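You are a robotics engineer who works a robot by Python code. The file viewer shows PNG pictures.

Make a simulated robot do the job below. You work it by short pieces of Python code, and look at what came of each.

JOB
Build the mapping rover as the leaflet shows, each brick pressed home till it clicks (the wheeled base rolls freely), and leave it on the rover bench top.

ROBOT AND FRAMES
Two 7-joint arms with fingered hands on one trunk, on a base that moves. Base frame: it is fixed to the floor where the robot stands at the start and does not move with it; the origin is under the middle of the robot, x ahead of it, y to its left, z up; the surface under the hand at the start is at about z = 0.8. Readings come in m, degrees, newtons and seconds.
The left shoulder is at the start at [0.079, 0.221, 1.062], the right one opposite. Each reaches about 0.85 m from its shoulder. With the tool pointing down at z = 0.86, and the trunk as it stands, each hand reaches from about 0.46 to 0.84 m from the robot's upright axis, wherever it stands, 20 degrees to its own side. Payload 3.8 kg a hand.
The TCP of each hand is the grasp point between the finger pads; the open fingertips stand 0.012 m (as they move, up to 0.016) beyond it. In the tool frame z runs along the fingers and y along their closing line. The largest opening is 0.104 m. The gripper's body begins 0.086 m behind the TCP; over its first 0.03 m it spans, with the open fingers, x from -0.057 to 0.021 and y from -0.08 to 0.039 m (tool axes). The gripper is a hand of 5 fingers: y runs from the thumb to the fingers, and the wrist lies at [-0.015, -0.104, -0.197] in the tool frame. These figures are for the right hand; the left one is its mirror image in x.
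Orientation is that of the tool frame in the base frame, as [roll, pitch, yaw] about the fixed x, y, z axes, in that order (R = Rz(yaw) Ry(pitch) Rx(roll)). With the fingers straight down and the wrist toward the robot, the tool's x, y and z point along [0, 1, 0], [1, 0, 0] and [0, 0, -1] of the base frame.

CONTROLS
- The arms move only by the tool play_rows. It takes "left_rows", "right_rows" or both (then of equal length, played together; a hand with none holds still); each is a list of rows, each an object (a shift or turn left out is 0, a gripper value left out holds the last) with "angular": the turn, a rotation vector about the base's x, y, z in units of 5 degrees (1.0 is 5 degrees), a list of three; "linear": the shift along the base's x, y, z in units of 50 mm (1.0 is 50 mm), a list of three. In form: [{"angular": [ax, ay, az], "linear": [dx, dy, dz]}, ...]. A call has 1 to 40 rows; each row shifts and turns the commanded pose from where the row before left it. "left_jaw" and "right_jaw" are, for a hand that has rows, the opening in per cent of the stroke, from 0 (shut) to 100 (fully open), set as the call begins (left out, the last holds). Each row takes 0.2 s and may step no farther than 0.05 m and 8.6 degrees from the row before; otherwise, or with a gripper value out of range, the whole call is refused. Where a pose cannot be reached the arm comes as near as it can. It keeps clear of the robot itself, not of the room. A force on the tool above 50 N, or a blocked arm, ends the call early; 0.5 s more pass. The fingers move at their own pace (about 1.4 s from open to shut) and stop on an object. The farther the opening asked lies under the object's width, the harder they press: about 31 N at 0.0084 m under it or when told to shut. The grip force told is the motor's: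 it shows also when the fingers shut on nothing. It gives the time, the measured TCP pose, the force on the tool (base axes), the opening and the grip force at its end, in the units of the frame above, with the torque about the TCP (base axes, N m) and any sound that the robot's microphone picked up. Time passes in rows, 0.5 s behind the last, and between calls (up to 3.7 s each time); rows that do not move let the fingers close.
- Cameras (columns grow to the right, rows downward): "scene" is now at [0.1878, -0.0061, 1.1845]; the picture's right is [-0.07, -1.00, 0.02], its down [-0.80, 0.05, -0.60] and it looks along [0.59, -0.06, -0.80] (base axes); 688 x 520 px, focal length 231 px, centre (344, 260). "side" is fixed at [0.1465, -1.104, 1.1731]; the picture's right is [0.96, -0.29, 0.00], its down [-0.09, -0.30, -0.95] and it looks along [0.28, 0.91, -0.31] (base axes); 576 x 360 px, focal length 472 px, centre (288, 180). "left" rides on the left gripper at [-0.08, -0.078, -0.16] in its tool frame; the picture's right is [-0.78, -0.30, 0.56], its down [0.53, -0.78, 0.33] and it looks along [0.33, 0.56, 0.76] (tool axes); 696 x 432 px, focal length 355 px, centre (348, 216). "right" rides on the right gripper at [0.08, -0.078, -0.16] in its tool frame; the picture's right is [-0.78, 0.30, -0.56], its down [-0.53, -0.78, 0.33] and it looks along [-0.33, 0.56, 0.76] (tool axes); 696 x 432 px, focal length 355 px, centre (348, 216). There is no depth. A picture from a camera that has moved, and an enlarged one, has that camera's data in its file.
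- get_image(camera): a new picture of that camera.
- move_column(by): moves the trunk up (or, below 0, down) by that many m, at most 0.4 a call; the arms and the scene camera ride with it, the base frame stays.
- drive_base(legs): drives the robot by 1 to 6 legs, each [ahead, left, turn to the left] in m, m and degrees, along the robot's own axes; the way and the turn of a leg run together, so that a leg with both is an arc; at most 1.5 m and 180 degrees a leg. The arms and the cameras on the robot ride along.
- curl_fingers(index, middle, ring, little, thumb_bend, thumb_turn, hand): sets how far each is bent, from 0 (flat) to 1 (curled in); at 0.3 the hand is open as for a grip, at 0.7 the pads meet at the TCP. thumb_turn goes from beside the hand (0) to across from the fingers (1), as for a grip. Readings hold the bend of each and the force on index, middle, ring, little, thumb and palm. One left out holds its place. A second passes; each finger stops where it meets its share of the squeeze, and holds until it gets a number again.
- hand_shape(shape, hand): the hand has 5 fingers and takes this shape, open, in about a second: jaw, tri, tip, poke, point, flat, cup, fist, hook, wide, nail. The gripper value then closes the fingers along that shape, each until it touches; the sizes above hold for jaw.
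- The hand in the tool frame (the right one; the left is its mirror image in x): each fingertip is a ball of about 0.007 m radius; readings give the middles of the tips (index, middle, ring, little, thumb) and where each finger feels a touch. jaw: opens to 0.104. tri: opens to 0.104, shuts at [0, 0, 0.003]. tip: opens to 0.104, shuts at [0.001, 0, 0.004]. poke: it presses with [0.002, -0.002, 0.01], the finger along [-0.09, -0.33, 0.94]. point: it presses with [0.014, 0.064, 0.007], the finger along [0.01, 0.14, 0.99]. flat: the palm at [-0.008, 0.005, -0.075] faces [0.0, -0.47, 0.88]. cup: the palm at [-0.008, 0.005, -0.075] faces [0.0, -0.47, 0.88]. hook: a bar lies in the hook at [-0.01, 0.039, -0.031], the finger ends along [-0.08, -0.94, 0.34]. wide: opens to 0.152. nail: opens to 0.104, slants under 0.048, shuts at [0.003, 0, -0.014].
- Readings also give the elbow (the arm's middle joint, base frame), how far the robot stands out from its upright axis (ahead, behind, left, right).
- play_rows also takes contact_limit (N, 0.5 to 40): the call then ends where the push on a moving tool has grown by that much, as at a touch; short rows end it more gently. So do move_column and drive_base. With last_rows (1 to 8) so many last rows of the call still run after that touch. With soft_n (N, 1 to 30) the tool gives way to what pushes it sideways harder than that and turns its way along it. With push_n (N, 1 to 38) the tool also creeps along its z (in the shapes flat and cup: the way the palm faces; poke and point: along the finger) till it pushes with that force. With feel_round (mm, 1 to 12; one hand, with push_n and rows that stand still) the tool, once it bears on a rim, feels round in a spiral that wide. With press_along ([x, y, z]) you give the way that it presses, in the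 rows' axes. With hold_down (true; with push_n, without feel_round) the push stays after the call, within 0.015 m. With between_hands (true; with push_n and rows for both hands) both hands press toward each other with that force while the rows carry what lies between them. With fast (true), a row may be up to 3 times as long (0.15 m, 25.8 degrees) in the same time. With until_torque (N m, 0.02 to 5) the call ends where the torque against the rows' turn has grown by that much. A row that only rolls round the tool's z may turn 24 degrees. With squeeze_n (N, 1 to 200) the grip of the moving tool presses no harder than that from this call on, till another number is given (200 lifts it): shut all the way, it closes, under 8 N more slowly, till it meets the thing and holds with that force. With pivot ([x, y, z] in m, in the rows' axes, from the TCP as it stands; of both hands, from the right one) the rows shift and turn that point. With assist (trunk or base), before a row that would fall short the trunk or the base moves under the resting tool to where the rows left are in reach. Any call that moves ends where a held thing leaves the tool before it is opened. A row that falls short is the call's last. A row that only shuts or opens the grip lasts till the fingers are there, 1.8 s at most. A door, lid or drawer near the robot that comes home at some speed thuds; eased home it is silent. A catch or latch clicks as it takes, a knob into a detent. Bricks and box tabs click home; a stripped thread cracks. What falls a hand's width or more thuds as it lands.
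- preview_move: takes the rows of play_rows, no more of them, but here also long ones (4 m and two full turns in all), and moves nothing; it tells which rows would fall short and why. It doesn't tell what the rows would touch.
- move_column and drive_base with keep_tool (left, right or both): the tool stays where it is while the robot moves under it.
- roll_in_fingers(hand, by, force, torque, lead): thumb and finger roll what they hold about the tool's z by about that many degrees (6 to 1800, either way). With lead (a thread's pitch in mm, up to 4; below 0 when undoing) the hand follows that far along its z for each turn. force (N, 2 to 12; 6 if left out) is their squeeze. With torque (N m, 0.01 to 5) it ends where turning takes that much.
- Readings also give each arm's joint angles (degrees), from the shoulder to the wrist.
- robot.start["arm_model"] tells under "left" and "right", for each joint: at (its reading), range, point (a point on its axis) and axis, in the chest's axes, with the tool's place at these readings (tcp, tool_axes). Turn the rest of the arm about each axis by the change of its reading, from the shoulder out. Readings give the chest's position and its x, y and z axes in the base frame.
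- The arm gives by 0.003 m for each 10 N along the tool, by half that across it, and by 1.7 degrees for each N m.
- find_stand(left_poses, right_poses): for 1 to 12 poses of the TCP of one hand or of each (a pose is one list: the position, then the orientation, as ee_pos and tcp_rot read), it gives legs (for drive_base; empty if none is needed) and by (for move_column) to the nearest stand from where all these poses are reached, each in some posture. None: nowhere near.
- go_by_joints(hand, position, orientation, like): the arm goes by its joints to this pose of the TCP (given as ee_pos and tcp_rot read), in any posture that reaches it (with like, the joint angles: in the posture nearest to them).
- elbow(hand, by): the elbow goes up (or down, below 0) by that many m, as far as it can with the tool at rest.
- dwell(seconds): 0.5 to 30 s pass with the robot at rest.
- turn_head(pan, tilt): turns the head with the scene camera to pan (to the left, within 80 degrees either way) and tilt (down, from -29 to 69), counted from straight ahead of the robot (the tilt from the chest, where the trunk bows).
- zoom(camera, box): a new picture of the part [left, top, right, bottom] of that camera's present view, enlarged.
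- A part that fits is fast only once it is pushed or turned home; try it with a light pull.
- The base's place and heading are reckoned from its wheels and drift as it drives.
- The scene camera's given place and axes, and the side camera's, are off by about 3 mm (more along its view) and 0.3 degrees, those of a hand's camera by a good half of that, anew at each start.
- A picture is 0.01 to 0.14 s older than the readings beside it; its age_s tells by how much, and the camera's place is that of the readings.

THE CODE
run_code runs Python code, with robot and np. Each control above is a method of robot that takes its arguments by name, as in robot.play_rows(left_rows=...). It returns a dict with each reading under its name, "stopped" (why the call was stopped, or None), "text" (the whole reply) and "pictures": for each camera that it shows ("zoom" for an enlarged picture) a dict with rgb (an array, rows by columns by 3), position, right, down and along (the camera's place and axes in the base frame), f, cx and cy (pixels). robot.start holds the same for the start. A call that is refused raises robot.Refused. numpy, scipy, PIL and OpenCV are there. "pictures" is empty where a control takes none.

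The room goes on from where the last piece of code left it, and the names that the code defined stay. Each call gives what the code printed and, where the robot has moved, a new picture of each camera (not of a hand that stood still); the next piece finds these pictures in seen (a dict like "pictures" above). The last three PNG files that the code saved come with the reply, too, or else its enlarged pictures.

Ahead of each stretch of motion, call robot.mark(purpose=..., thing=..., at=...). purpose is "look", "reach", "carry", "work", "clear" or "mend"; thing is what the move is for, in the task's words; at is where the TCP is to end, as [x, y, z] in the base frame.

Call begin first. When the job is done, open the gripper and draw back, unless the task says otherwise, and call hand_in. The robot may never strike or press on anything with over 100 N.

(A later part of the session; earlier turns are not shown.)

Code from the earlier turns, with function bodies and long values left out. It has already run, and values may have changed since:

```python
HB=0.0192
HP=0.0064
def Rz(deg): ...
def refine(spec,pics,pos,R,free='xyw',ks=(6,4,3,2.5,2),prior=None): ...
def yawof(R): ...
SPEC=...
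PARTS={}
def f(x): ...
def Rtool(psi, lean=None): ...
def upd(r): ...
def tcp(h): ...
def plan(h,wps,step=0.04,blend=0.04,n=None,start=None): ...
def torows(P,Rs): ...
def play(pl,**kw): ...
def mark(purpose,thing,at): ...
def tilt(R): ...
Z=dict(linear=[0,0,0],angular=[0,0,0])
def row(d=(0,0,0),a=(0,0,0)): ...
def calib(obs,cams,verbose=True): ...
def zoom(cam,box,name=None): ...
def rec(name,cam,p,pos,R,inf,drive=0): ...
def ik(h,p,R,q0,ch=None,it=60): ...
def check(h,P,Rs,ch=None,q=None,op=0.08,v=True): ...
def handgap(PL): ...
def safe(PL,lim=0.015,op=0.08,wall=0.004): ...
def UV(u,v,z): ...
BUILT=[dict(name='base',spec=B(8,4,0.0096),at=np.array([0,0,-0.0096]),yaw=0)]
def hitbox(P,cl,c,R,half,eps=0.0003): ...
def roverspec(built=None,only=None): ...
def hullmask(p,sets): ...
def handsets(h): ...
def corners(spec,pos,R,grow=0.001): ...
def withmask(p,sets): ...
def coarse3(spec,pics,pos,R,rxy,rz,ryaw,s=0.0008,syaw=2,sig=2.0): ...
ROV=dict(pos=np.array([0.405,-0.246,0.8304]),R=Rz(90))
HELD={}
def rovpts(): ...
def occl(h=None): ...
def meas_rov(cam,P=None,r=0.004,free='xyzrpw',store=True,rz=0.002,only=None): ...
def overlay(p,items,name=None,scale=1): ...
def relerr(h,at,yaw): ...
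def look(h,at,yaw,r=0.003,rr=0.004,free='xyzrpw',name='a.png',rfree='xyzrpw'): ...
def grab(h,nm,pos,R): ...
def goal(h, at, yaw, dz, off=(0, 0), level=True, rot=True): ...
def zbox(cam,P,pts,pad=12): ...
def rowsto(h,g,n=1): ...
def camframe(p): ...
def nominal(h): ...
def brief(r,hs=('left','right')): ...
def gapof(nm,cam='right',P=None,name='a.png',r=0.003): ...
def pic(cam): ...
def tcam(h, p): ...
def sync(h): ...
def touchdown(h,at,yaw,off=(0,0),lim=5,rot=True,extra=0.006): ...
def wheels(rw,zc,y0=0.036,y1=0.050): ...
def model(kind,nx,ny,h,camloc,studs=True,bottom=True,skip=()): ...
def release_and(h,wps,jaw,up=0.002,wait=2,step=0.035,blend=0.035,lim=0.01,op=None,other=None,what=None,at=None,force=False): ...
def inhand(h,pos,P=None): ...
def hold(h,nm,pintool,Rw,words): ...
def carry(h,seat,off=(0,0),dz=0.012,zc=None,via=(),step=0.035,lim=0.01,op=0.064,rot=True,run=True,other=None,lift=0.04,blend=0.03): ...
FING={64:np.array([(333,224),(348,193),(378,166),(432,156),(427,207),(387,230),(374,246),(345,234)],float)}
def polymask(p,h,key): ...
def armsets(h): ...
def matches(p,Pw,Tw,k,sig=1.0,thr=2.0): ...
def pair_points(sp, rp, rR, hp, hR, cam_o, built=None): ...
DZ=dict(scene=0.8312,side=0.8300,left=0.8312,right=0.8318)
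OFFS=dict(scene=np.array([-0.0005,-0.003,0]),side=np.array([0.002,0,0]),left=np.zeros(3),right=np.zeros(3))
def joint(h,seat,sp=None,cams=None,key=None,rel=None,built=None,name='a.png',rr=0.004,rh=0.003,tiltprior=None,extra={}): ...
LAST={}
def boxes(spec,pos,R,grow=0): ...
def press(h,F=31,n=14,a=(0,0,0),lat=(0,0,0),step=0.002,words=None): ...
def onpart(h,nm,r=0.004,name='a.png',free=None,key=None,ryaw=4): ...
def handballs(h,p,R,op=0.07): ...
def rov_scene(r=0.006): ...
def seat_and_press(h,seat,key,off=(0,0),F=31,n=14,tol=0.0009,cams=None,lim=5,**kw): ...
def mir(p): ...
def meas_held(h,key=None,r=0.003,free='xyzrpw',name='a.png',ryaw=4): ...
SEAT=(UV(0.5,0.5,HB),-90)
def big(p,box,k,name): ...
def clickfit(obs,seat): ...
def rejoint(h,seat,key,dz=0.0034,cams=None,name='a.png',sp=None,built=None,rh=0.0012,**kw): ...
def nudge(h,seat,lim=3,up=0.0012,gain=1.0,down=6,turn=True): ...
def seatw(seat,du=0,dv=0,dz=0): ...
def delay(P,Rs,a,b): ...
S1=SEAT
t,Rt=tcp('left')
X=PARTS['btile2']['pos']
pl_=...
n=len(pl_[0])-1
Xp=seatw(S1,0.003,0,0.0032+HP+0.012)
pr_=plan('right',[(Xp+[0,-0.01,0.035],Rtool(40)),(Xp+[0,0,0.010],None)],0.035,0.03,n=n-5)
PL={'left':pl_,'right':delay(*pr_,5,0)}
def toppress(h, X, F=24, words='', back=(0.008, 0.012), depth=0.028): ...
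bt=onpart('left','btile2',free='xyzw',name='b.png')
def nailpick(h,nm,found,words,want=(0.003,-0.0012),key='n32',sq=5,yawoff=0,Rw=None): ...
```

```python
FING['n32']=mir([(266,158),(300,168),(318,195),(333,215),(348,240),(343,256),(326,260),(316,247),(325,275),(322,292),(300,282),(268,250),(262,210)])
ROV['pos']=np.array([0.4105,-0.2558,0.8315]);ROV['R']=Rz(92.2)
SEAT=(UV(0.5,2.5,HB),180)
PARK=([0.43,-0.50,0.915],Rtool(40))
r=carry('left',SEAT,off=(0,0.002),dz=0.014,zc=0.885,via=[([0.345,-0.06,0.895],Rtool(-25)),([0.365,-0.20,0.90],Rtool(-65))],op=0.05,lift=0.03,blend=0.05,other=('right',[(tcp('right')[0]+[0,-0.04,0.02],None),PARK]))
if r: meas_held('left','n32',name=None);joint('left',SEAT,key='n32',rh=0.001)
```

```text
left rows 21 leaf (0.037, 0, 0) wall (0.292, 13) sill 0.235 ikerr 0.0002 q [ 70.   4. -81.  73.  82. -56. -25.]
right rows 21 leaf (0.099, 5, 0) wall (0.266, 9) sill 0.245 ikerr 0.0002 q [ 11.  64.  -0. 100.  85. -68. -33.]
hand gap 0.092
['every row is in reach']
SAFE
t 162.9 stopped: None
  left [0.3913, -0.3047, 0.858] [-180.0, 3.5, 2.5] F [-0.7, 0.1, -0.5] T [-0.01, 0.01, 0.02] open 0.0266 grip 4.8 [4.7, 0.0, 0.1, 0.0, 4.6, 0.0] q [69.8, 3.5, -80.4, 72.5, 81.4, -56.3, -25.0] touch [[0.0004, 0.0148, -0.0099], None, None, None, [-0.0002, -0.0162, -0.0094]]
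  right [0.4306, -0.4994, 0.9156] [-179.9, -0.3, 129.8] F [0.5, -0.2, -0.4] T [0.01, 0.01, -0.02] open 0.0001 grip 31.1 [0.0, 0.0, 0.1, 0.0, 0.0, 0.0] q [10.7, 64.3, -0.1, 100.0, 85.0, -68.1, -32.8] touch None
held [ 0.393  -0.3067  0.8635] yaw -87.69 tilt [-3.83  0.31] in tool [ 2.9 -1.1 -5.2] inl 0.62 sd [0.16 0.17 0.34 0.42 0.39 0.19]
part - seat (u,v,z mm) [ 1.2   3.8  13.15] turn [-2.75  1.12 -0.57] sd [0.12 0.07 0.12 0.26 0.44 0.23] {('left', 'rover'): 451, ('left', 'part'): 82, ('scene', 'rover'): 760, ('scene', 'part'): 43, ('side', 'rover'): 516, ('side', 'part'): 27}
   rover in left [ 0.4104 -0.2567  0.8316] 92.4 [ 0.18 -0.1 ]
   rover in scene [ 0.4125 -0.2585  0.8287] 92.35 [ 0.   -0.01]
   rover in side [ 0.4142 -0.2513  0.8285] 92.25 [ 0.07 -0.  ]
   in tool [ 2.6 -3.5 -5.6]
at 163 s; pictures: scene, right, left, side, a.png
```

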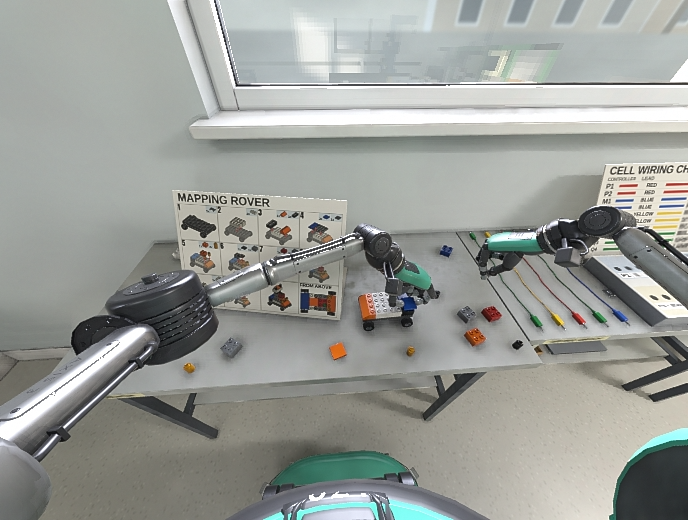

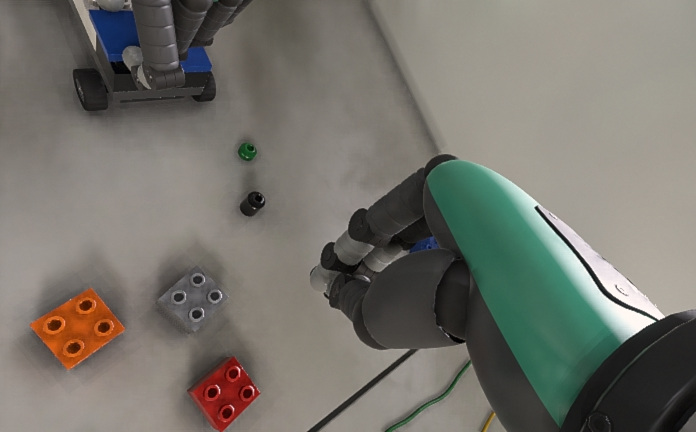

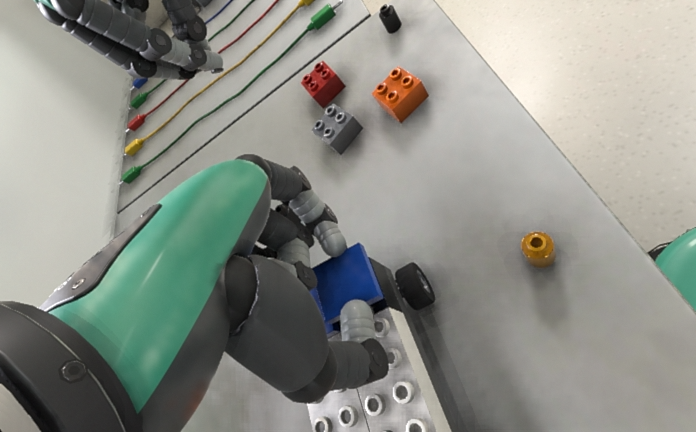

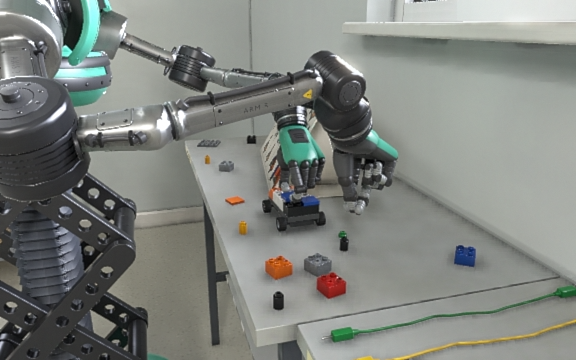

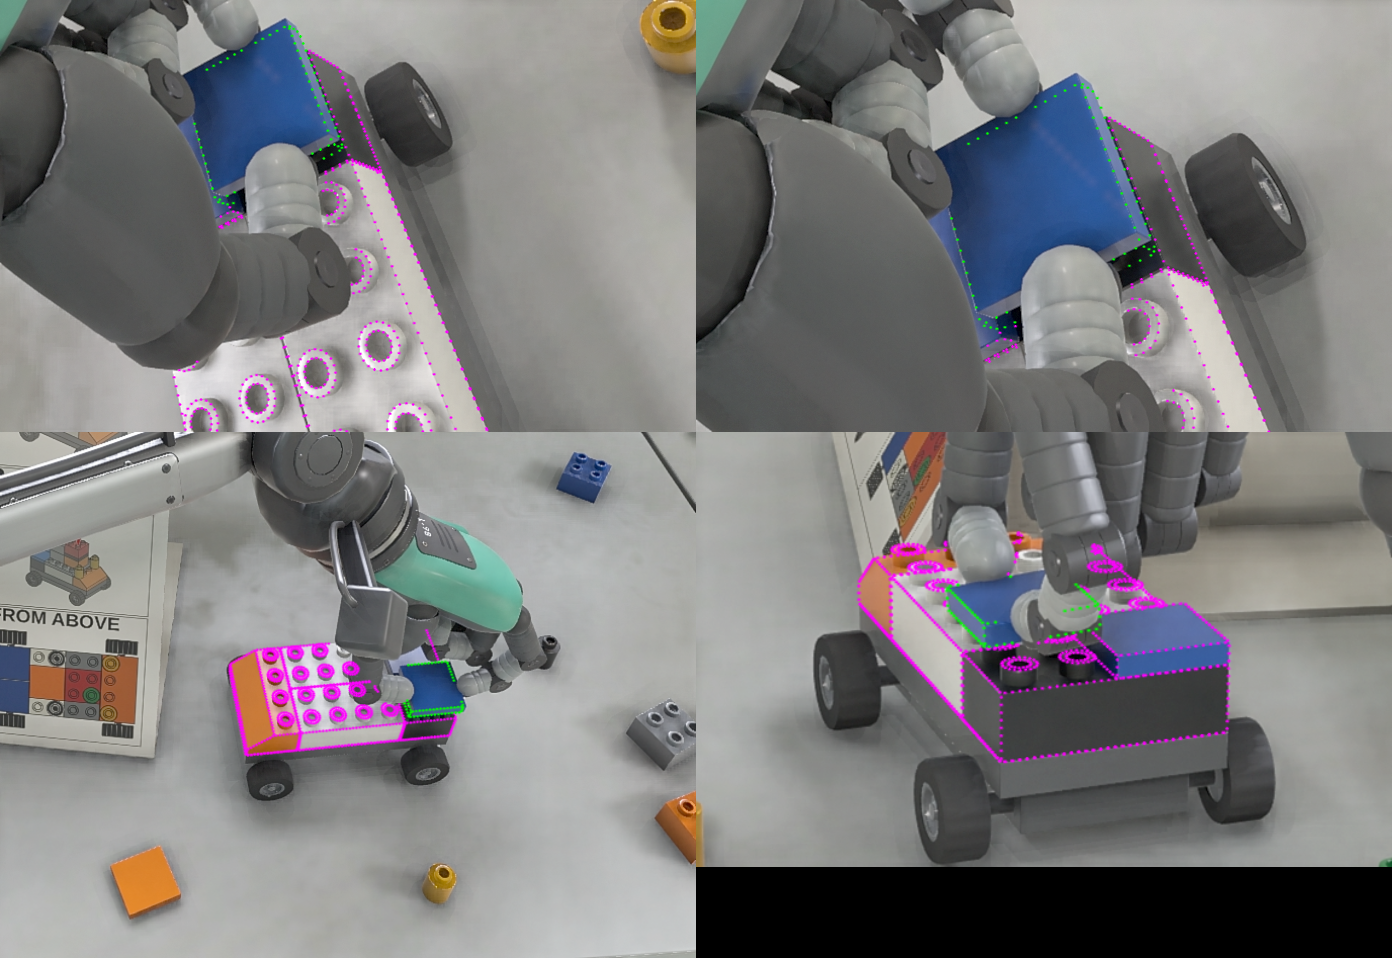

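```python
def look(h,seat,key,cams=None,name='a.png',r=0.002,free='xyzrpw',**kw):
    Hd=HELD[h];sp=Hd['spec'];P=pic(h);t,Rt=tcam(h,P);pos=t+Rt@Hd['p'];R=Rt@Hd['R']
    z=zbox(h,P,corners(sp,pos,R),10);z['mask']=polymask(z,h,key) if key else hullmask(z,handsets(h))
    if r: pos,R=coarse3(sp,[z],pos,R,r,min(r,0.002),0 if sp['kind']=='round' else 3,s=0.0005,syaw=1.5)
    pos,R,inf=refine(sp,[z],pos,R,'xyzrp' if sp['kind']=='round' else free,ks=(8,6,4,3,2.5));print('alone: inl',inf['inl'],tilt(R))
    rR=Rz(yawof(ROV['R']));rp=ROV['pos']+OFFS[h];rp[2]=DZ[h]
    d,tr=joint(h,seat,key=key,cams=cams,rel=(rR.T@(pos-rp),rR.T@R),rh=0,name=name,**kw)
    Hd['p']=inhand(h,Hd['pos'],LAST['V'][0]['P']);return d,tr
HELD['left']['p']=np.array([0.0029,-0.0011,-0.0052])
look('left',SEAT,'n32');
```

```text
alone: inl 0.6 [-3.92  0.34]
part - seat (u,v,z mm) [-0.7   3.98 13.41] turn [-2.39 -0.07 -0.43] sd [0.08 0.06 0.11 0.24 0.29 0.16] {('left', 'rover'): 462, ('left', 'part'): 112, ('scene', 'rover'): 758, ('scene', 'part'): 56, ('side', 'rover'): 495, ('side', 'part'): 35}
   rover in left [ 0.4104 -0.2567  0.8317] 92.41 [ 0.18 -0.05]
   rover in scene [ 0.4126 -0.2586  0.8286] 92.35 [-0.02 -0.01]
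   rover in side [ 0.4142 -0.2515  0.8285] 92.22 [ 0.02 -0.01]
   in tool [ 2.4 -1.6 -6. ]
at 163 s; pictures: a.png
```

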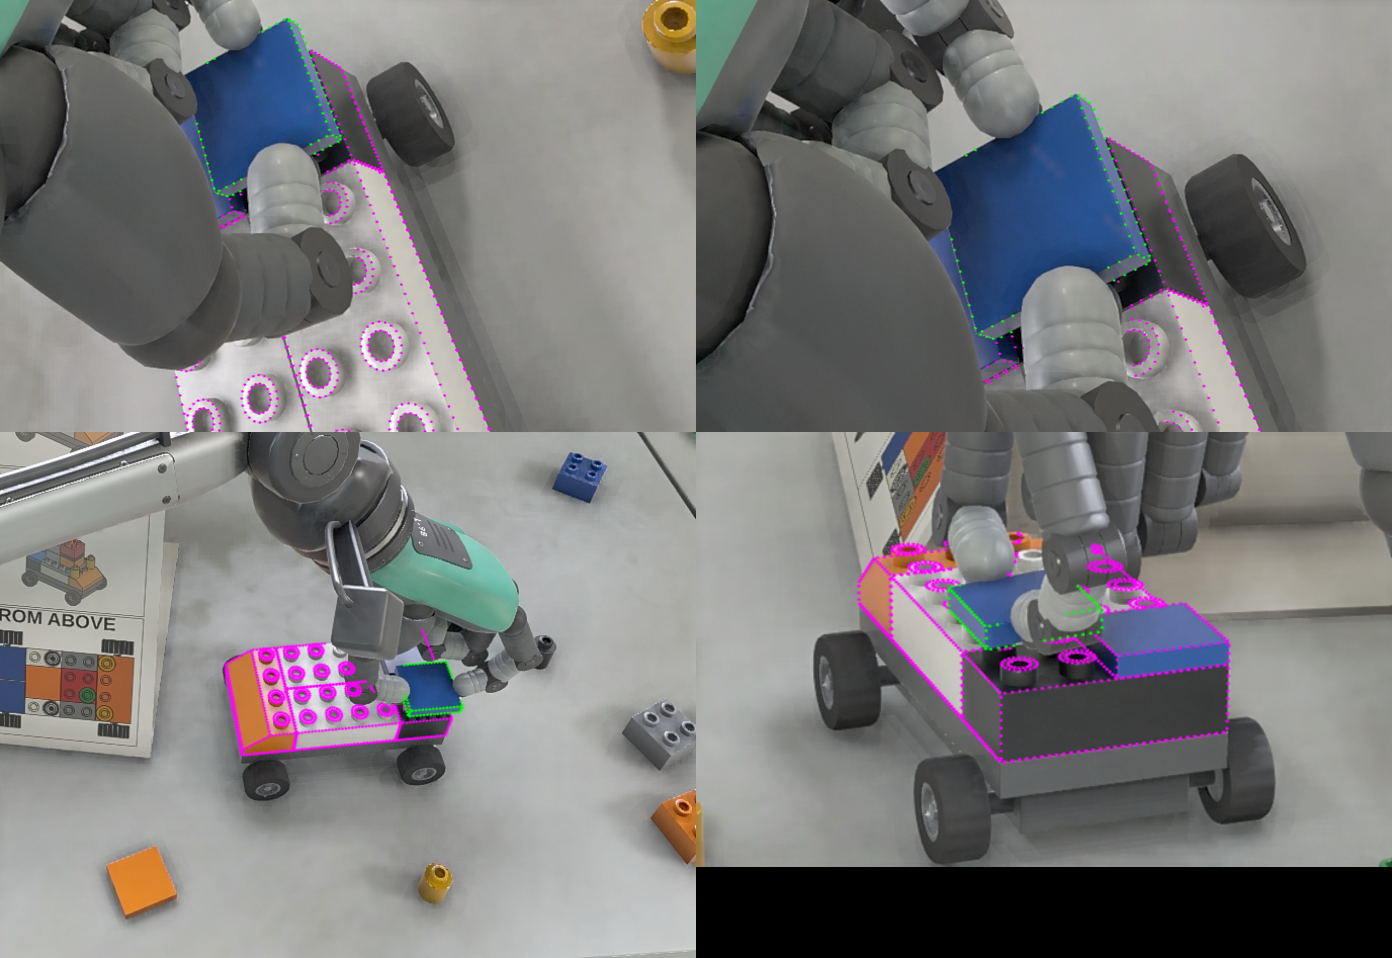

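```python
ROV['R']=Rz(yawof(ROV['R']))
touchdown('left',*SEAT,off=(0,0.0005),lim=3,extra=0.005)
look('left',SEAT,'n32');
```

```text
t 165.0 stopped: stopped in row 8 (left hand): the force on the tool changed by as much as was asked; the commanded pose now lies on the row's line, as far along as the tool got
  left [0.3939, -0.3061, 0.8489] [-179.7, 5.5, 2.9] F [-0.2, 0.3, 0.8] T [0.01, 0.03, 0.04] open 0.0266 grip 4.7 [5.2, 0.0, 0.0, 0.1, 5.0, 0.0] q [68.8, 2.3, -79.9, 69.0, 83.0, -56.8, -27.0] touch [[0.0003, 0.0155, -0.0108], None, None, None, [0.0011, -0.0161, -0.0091]]
alone: inl 0.4 [ 0.22 -0.29]
part - seat (u,v,z mm) [-0.15 -0.    3.57] turn [-0.68 -0.15 -0.63] sd [0.07 0.05 0.1  0.28 0.28 0.15] {('left', 'rover'): 445, ('left', 'part'): 106, ('scene', 'rover'): 704, ('scene', 'part'): 50, ('side', 'rover'): 454, ('side', 'part'): 30}
   rover in left [ 0.4117 -0.2571  0.8327] 92.11 [ 0.21 -0.01]
   rover in scene [ 0.4122 -0.2591  0.8289] 92.09 [-0.02  0.02]
   rover in side [ 0.4138 -0.2525  0.8287] 91.91 [0.04 0.03]
   in tool [ 3.6 -1.  -6.9]
at 165 s; pictures: scene, left, side, a.png
```

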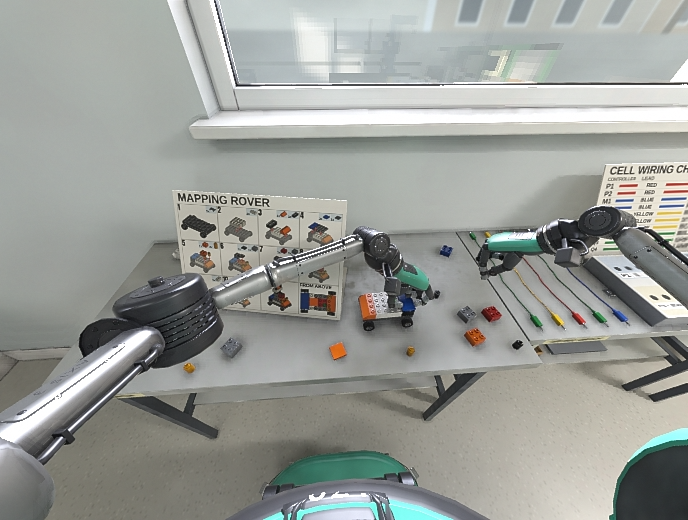

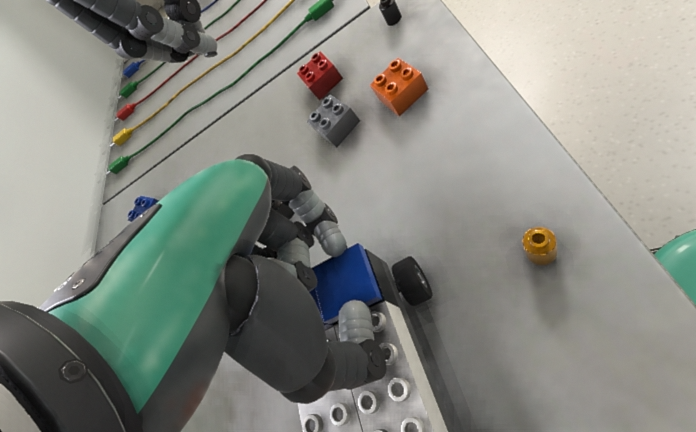

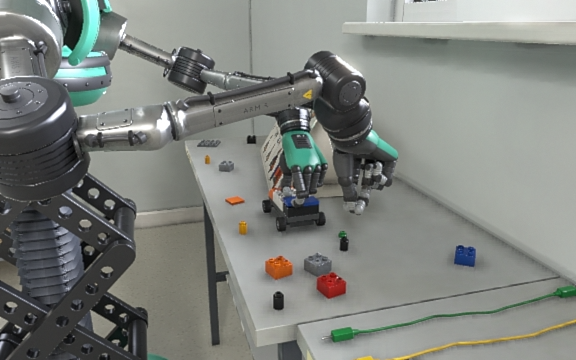

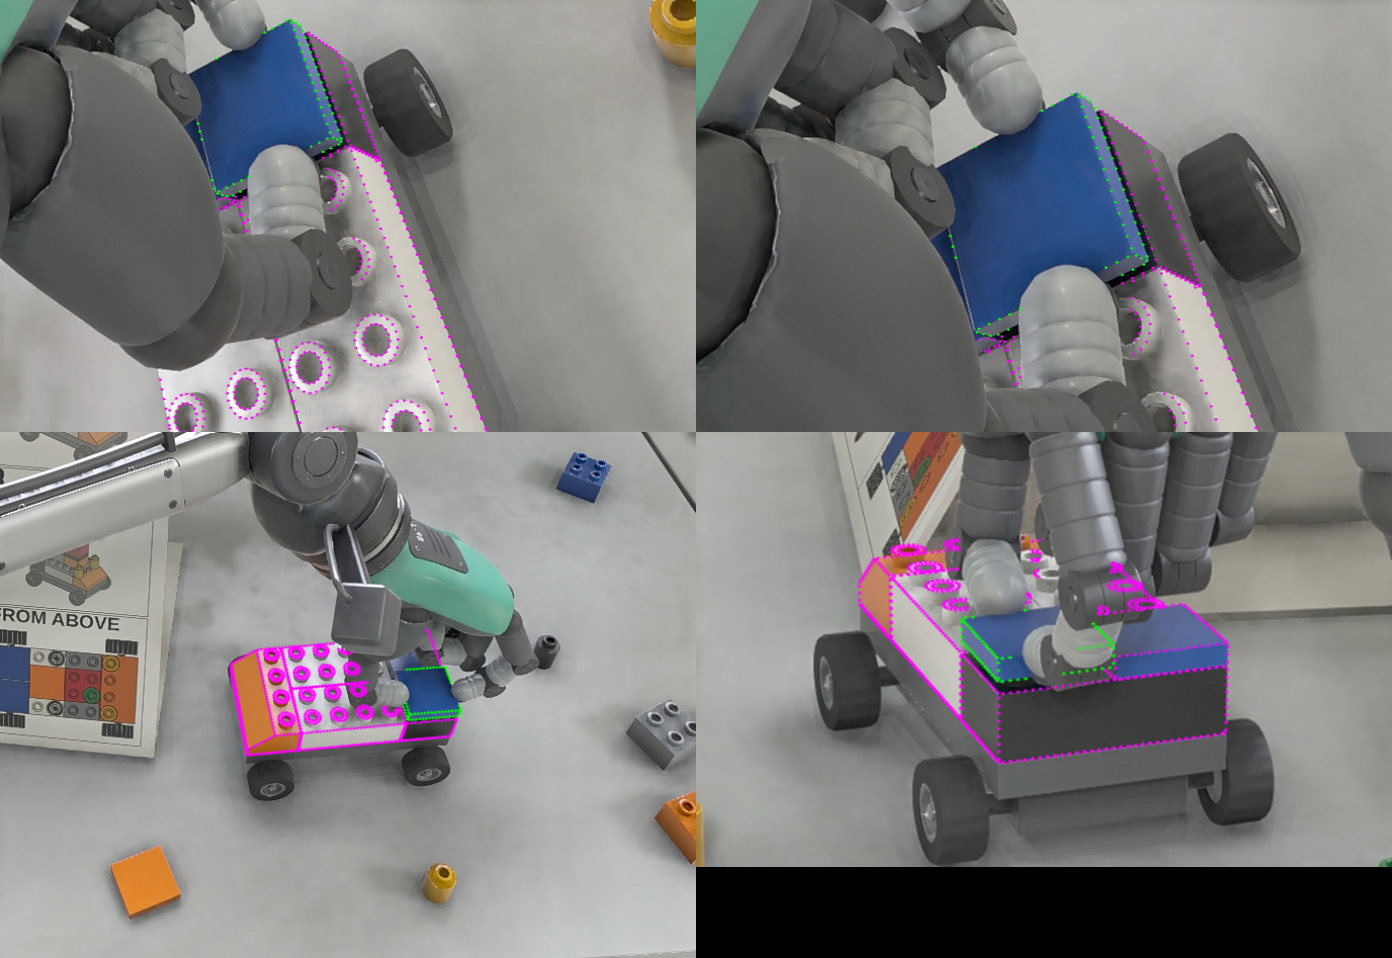

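```python
ROV['pos']=np.array([0.4105,-0.2565,0.831]);S2=SEAT
t,Rt=tcp('left');X=PARTS['plate']['pos']
pl_=plan('left',[(t+[0,0,0.04],None),([0.365,-0.16,0.915],Rtool(-60)),([0.36,0.12,0.925],Rtool(-35)),(X+[0,-0.03,0.10],Rtool(-22)),(X+[0,0,0.055],None)],0.04,0.05);n=len(pl_[0])-1
Xp=seatw(S2,0.002,0,0.0032+HP+0.012)
pr_=plan('right',[(Xp+[0,-0.012,0.035],Rtool(40)),(Xp+[0,0,0.010],None)],0.035,0.03,n=n-9)
PL={'left':pl_,'right':delay(*pr_,9,0)}
if safe(PL,op=0.045):
    mark('reach','grey 4x4 plate',pl_[0][-1]);HELD.pop('left')
    r=upd(robot.play_rows(left_rows=[row([0,0,0.001]),Z]+torows(*PL['left']),right_rows=[Z,Z]+torows(*PL['right']),left_jaw=41));brief(r)
    d,tr=rejoint('right',S2,None,0.0034,sp=SPEC['t22'],rh=0,cams=('right','scene','side'))
    if np.hypot(d[0],d[1])<0.0006 and d[2]<0.004:
        r=toppress('right',seatw(S2,0.002,0,0.0032+HP+0.012),22,'second blue 2x2 tile')
        rejoint('right',S2,None,0.0,sp=SPEC['t22'],rh=0,cams=('right','scene','side'),name='b.png')
```

```text
left rows 25 leaf (0.052, 7, 7) wall (0.282, 13) sill 0.225 ikerr 0.0002 q [ 69. 103. -93.  95. 128. -33. -56.]
right rows 25 leaf (0.109, 5, 25) wall (0.265, 9) sill 0.244 ikerr 0.0002 q [ 17.  52. -22. 122.  56. -67.  -1.]
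hand gap 0.097
['every row is in reach']
SAFE
t 170.8 stopped: None
  left [0.3315, 0.4169, 0.8565] [179.9, 0.2, 68.0] F [-0.1, -0.3, -0.5] T [-0.02, 0.01, 0.01] open 0.0425 grip 0.1 [0.0, 0.0, 0.0, 0.0, 0.0, 0.0] q [68.5, 103.0, -92.6, 94.5, 129.7, -33.3, -57.0] touch None
  right [0.3949, -0.3037, 0.8825] [-179.9, -0.3, 129.8] F [0.0, -0.6, -1.2] T [-0.02, 0.02, -0.02] open 0.0001 grip 30.9 [0.1, 0.1, 0.0, 0.0, 0.0, 0.1] q [17.0, 52.1, -21.3, 121.8, 55.9, -67.1, -1.2] touch None
part - seat (u,v,z mm) [-0.14  0.05  3.67] turn [-0.78 -0.12 -0.14] sd [0.04 0.06 0.06 0.24 0.18 0.15] {('right', 'rover'): 1241, ('right', 'part'): 131, ('scene', 'rover'): 1011, ('scene', 'part'): 62, ('side', 'rover'): 594, ('side', 'part'): 65}
   rover in right [ 0.4105 -0.2546  0.8323] 92.07 [-0.07 -0.02]
   rover in scene [ 0.4122 -0.2582  0.8287] 92.07 [ 0.   -0.07]
   rover in side [ 0.4138 -0.2514  0.8286] 91.85 [0.04 0.06]
t 174.8 stopped: None
  right [0.3969, -0.2999, 0.8856] [-179.7, 0.0, 129.9] F [0.3, -0.4, 0.0] T [-0.04, -0.02, 0.02] open 0.0001 grip 31.6 [0.0, 0.0, 0.0, 0.1, 0.0, 0.0] q [18.1, 51.9, -21.7, 122.0, 55.9, -68.0, -0.9] touch None
  + a touch in row 13; it went on from row 17 : 
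  + heard : click
  > a touch in row 13; it went on from row 17
part - seat (u,v,z mm) [-0.06  0.07  0.07] turn [0.86 0.37 0.14] sd [0.04 0.06 0.06 0.22 0.18 0.14] {('right', 'rover'): 1224, ('right', 'part'): 135, ('scene', 'rover'): 978, ('scene', 'part'): 65, ('side', 'rover'): 672, ('side', 'part'): 66}
   rover in right [ 0.4112 -0.2549  0.832 ] 91.98 [-0.05 -0.01]
   rover in scene [ 0.4122 -0.2586  0.8287] 92.04 [ 0.02 -0.07]
   rover in side [ 0.4138 -0.2518  0.8286] 91.86 [-0.01  0.03]
at 175 s; pictures: scene, right, left, side, a.png, b.png
```

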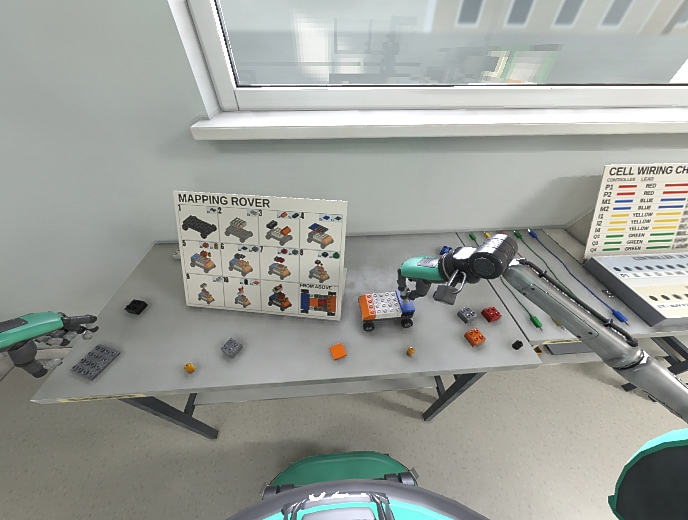

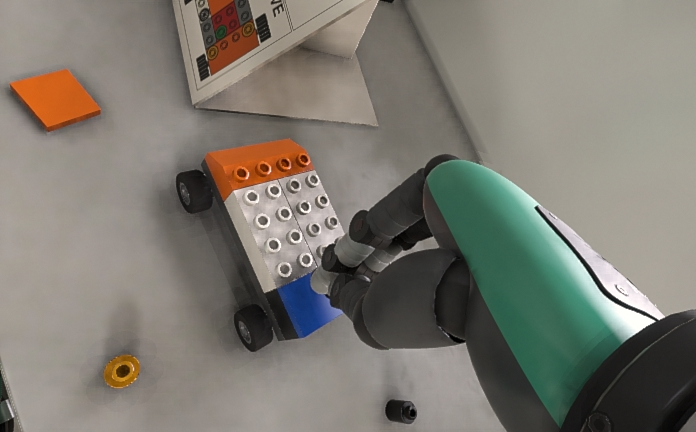

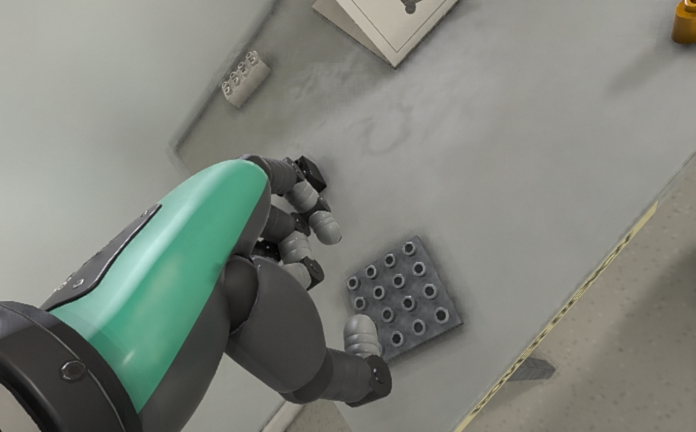

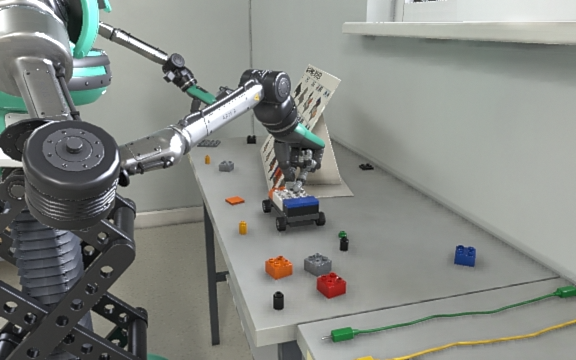

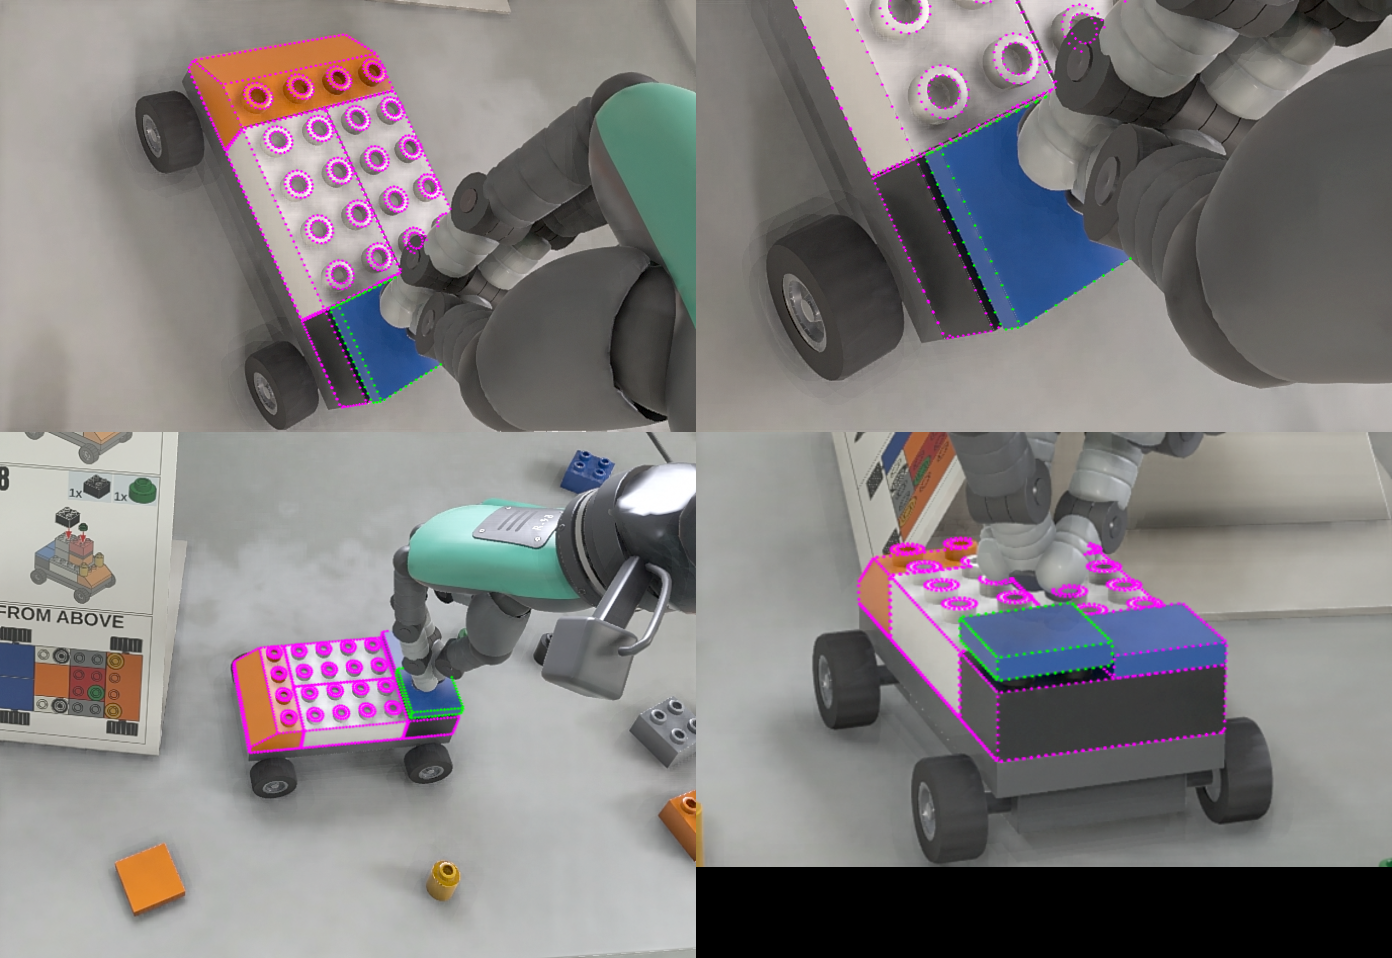

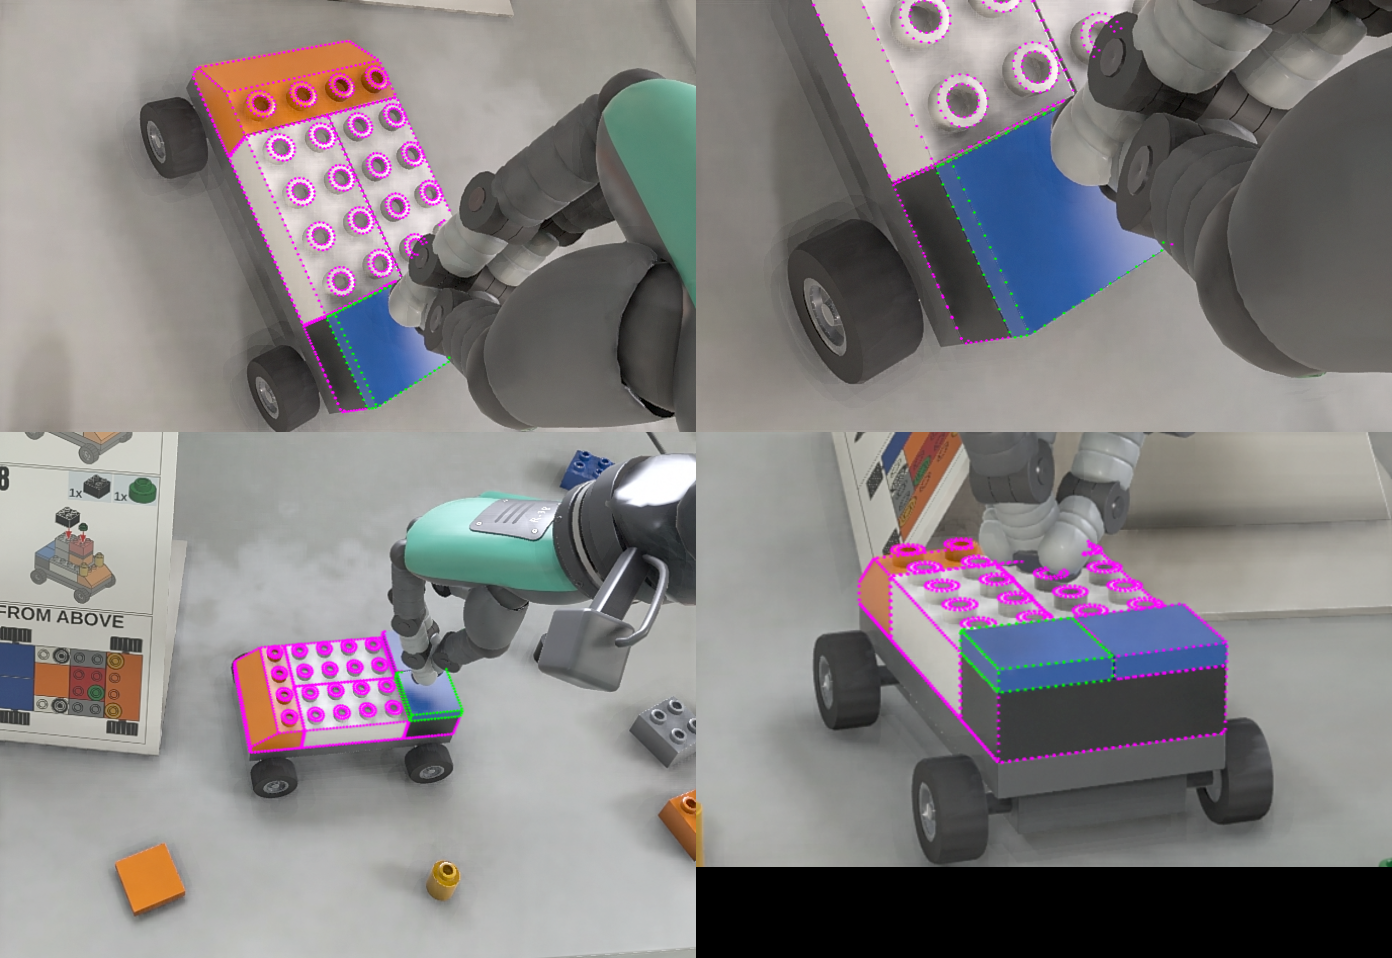

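```python
BUILT.append(dict(name='btile2',spec=SPEC['t22'],at=S2[0],yaw=180))
zoom('left',[406,198,406+290,198+234],'b.png')
pt=onpart('left','plate',0.005);PARTS['plate'].update(pos=np.r_[pt[0][:2],0.8],yaw=yawof(pt[1]))
t,Rt=tcp('left');e=inhand('left',pt[0]);d=Rt@np.array([e[0]-0.0015,e[1]+0.0005,0]);d[2]=-(e[2]-0.0155)
mark('reach','grey 4x4 plate',np.r_[(t+d)[:2],0.811])
r=upd(robot.hand_shape(shape='tri',hand='left'))
r=play({'left':plan('left',[(t+d,Rtool(yawof(pt[1])))],0.014)},left_jaw=73);brief(r,['left'])
r=upd(robot.play_rows(left_rows=[Z]*5,push_n=4));brief(r,['left']);print(r['left_fingertips'])
pt=onpart('left','plate',0.003,name='c.png')
```

```text
left plate [0.3319 0.4192 0.8012] yaw -21.5 in tool [ 2.8  0.2 55.9] inl 0.76
t 177.0 stopped: None
  left [0.332, 0.4181, 0.8176] [179.9, -0.2, 68.4] F [-0.1, -0.2, -0.1] T [0.03, 0.02, -0.02] open 0.0767 grip 0.1 [0.0, 0.0, 0.0, 0.0, 0.1, 0.0] q [67.9, 98.9, -97.9, 90.8, 135.3, -28.3, -63.4] touch None
t 178.4 stopped: None
  left [0.332, 0.4196, 0.8124] [179.8, -0.4, 68.4] F [0.2, 0.8, 3.8] T [0.01, -0.19, 0.02] open 0.0763 grip 0.0 [0.0, 4.5, 0.0, 0.0, 0.3, 0.1] q [67.9, 98.3, -98.7, 90.2, 136.9, -27.6, -65.1] touch [None, [0.0101, 0.0453, 0.0124], None, None, None]
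  + left_mean force : [0.03, 0.18, 1.82]
[[-0.0094, 0.0454, 0.0035], [0.0088, 0.045, 0.0043], [0.0253, -0.007, -0.0555], [0.0356, -0.0084, -0.062], [-0.0005, -0.044, 0.0029]]
left plate [0.3314 0.4183 0.8009] yaw -21.6 in tool [ 0.8  0.1 10.4] inl 0.69
at 178 s; pictures: scene, left, side, b.png, a.png, c.png
```

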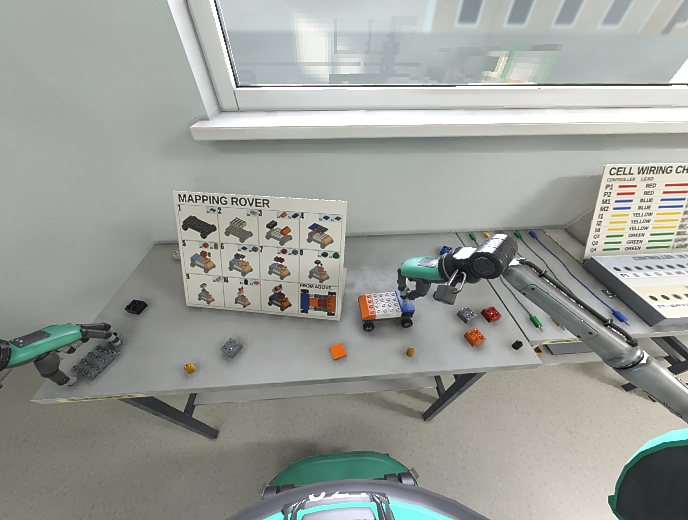

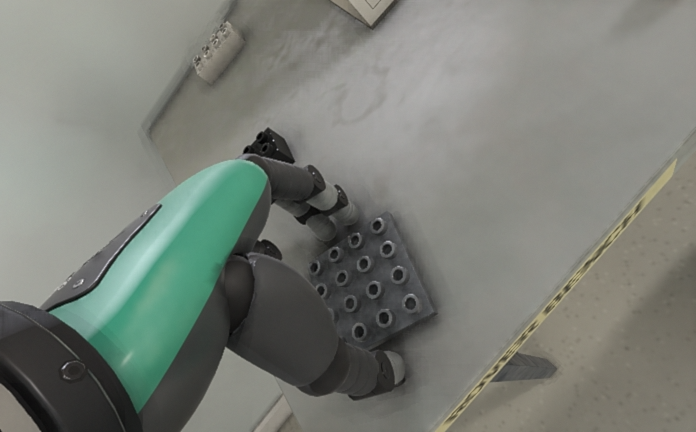

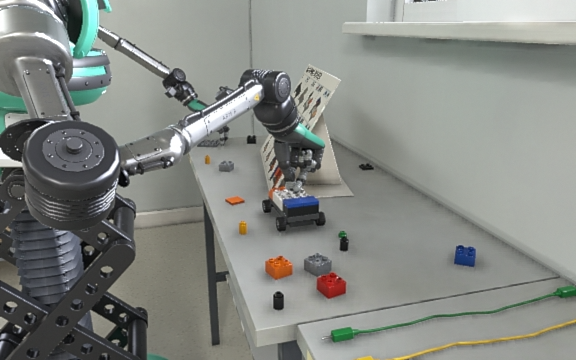

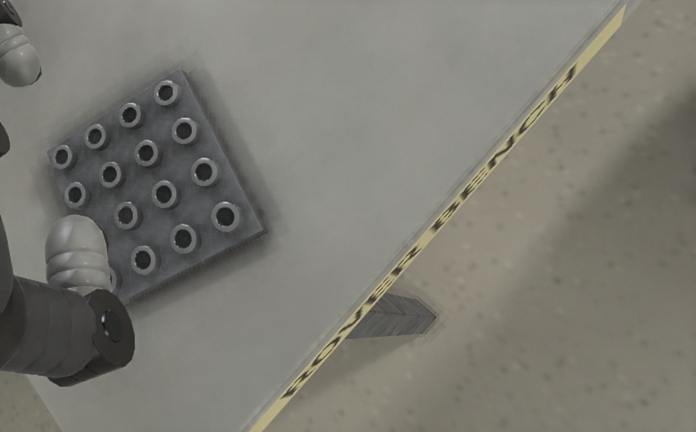

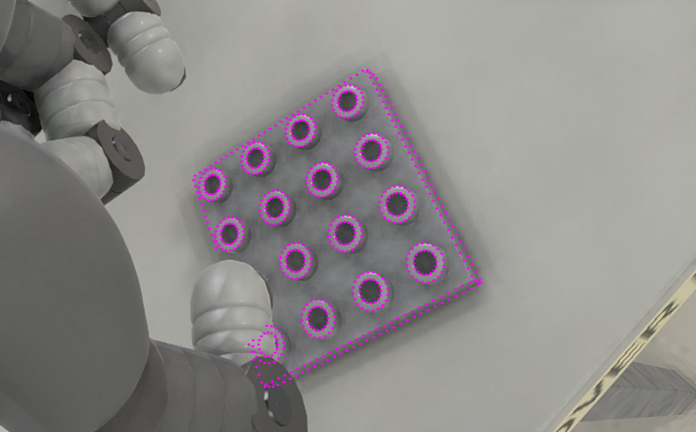

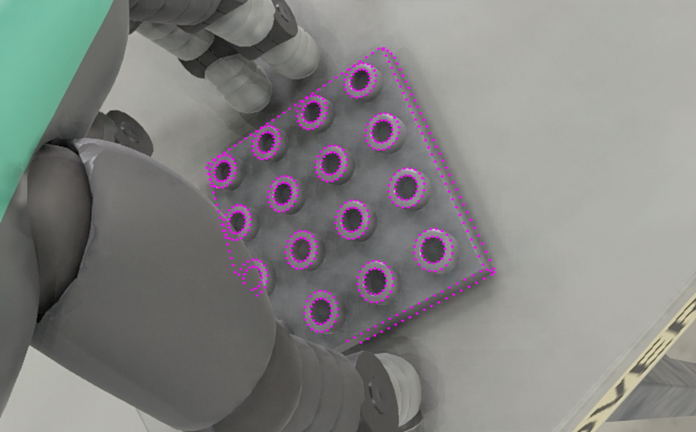

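```python
r=upd(robot.play_rows(left_rows=[Z]*5,left_jaw=0,squeeze_n=6,push_n=4));brief(r,['left']);print(r['left_fingertips'])
hold('left','plate',[0.0008,-0.0005,0.0112],pt[1],'grey 4x4 plate');meas_held('left',64,name='a.png')
mark('carry','grey 4x4 plate',tcp('left')[0]+[0,0,0.012])
r=upd(robot.play_rows(left_rows=[row([0,0,0.005]),row([0,0,0.008])]));brief(r,['left']);print(r['left_fingertips'])
meas_held('left',64,name='c.png')
Psd=pic('side');z=zbox('side',Psd,[tcp('left')[0]],6);big(z,(170,100,410,240),5,'b.png')
```

```text
t 180.2 stopped: None
  left [0.3317, 0.4195, 0.8129] [179.8, -0.4, 68.4] F [-0.5, 0.5, 4.2] T [-0.02, 0.01, 0.02] open 0.0587 grip 5.0 [2.2, 3.4, 0.1, 0.0, 5.1, 0.0] q [67.9, 98.4, -98.6, 90.3, 136.7, -27.7, -64.8] touch [[-0.0094, 0.0325, 0.0074], [0.0101, 0.0313, 0.007], None, None, [-0.0003, -0.0328, 0.0057]]
  + left_mean force : [0.25, 0.05, 4.16]
[[-0.0096, 0.0364, 0.0048], [0.0096, 0.0362, 0.0044], [0.0241, -0.0071, -0.0579], [0.0359, -0.0073, -0.0655], [0.0002, -0.0372, 0.0028]]
held [0.329  0.4198 0.8009] yaw -21.04 tilt [ 0.56 -0.07] in tool [ 0.4 -2.2 11.1] inl 0.65 sd [0.15 0.06 0.2  0.15 0.15 0.06]
t 181.4 stopped: stopped in row 2 (left hand): the held thing left the tool; the commanded pose is now the measured one
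  left [0.3306, 0.4185, 0.8242] [179.9, -0.3, 68.4] F [0.1, -0.4, 0.4] T [-0.02, -0.04, 0.01] open 0.0331 grip 0.0 [0.5, 0.0, 0.1, 0.0, 0.1, 0.0] q [67.7, 99.5, -96.8, 91.3, 134.3, -29.1, -62.2] touch [[-0.01, 0.0254, 0.0125], None, None, None, None]
[[-0.009, 0.0237, 0.0036], [0.0091, 0.023, 0.0041], [0.0245, -0.0069, -0.0549], [0.037, -0.0081, -0.0611], [0.0005, -0.0241, 0.003]]
held [0.3303 0.4212 0.8037] yaw -23.58 tilt [-4.34 -7.49] in tool [ 1.6 -1.3 19.6] inl 0.22 sd [0.36 0.11 0.54 0.46 0.5  0.18]
at 181 s; pictures: scene, left, side, a.png, c.png, b.png
```

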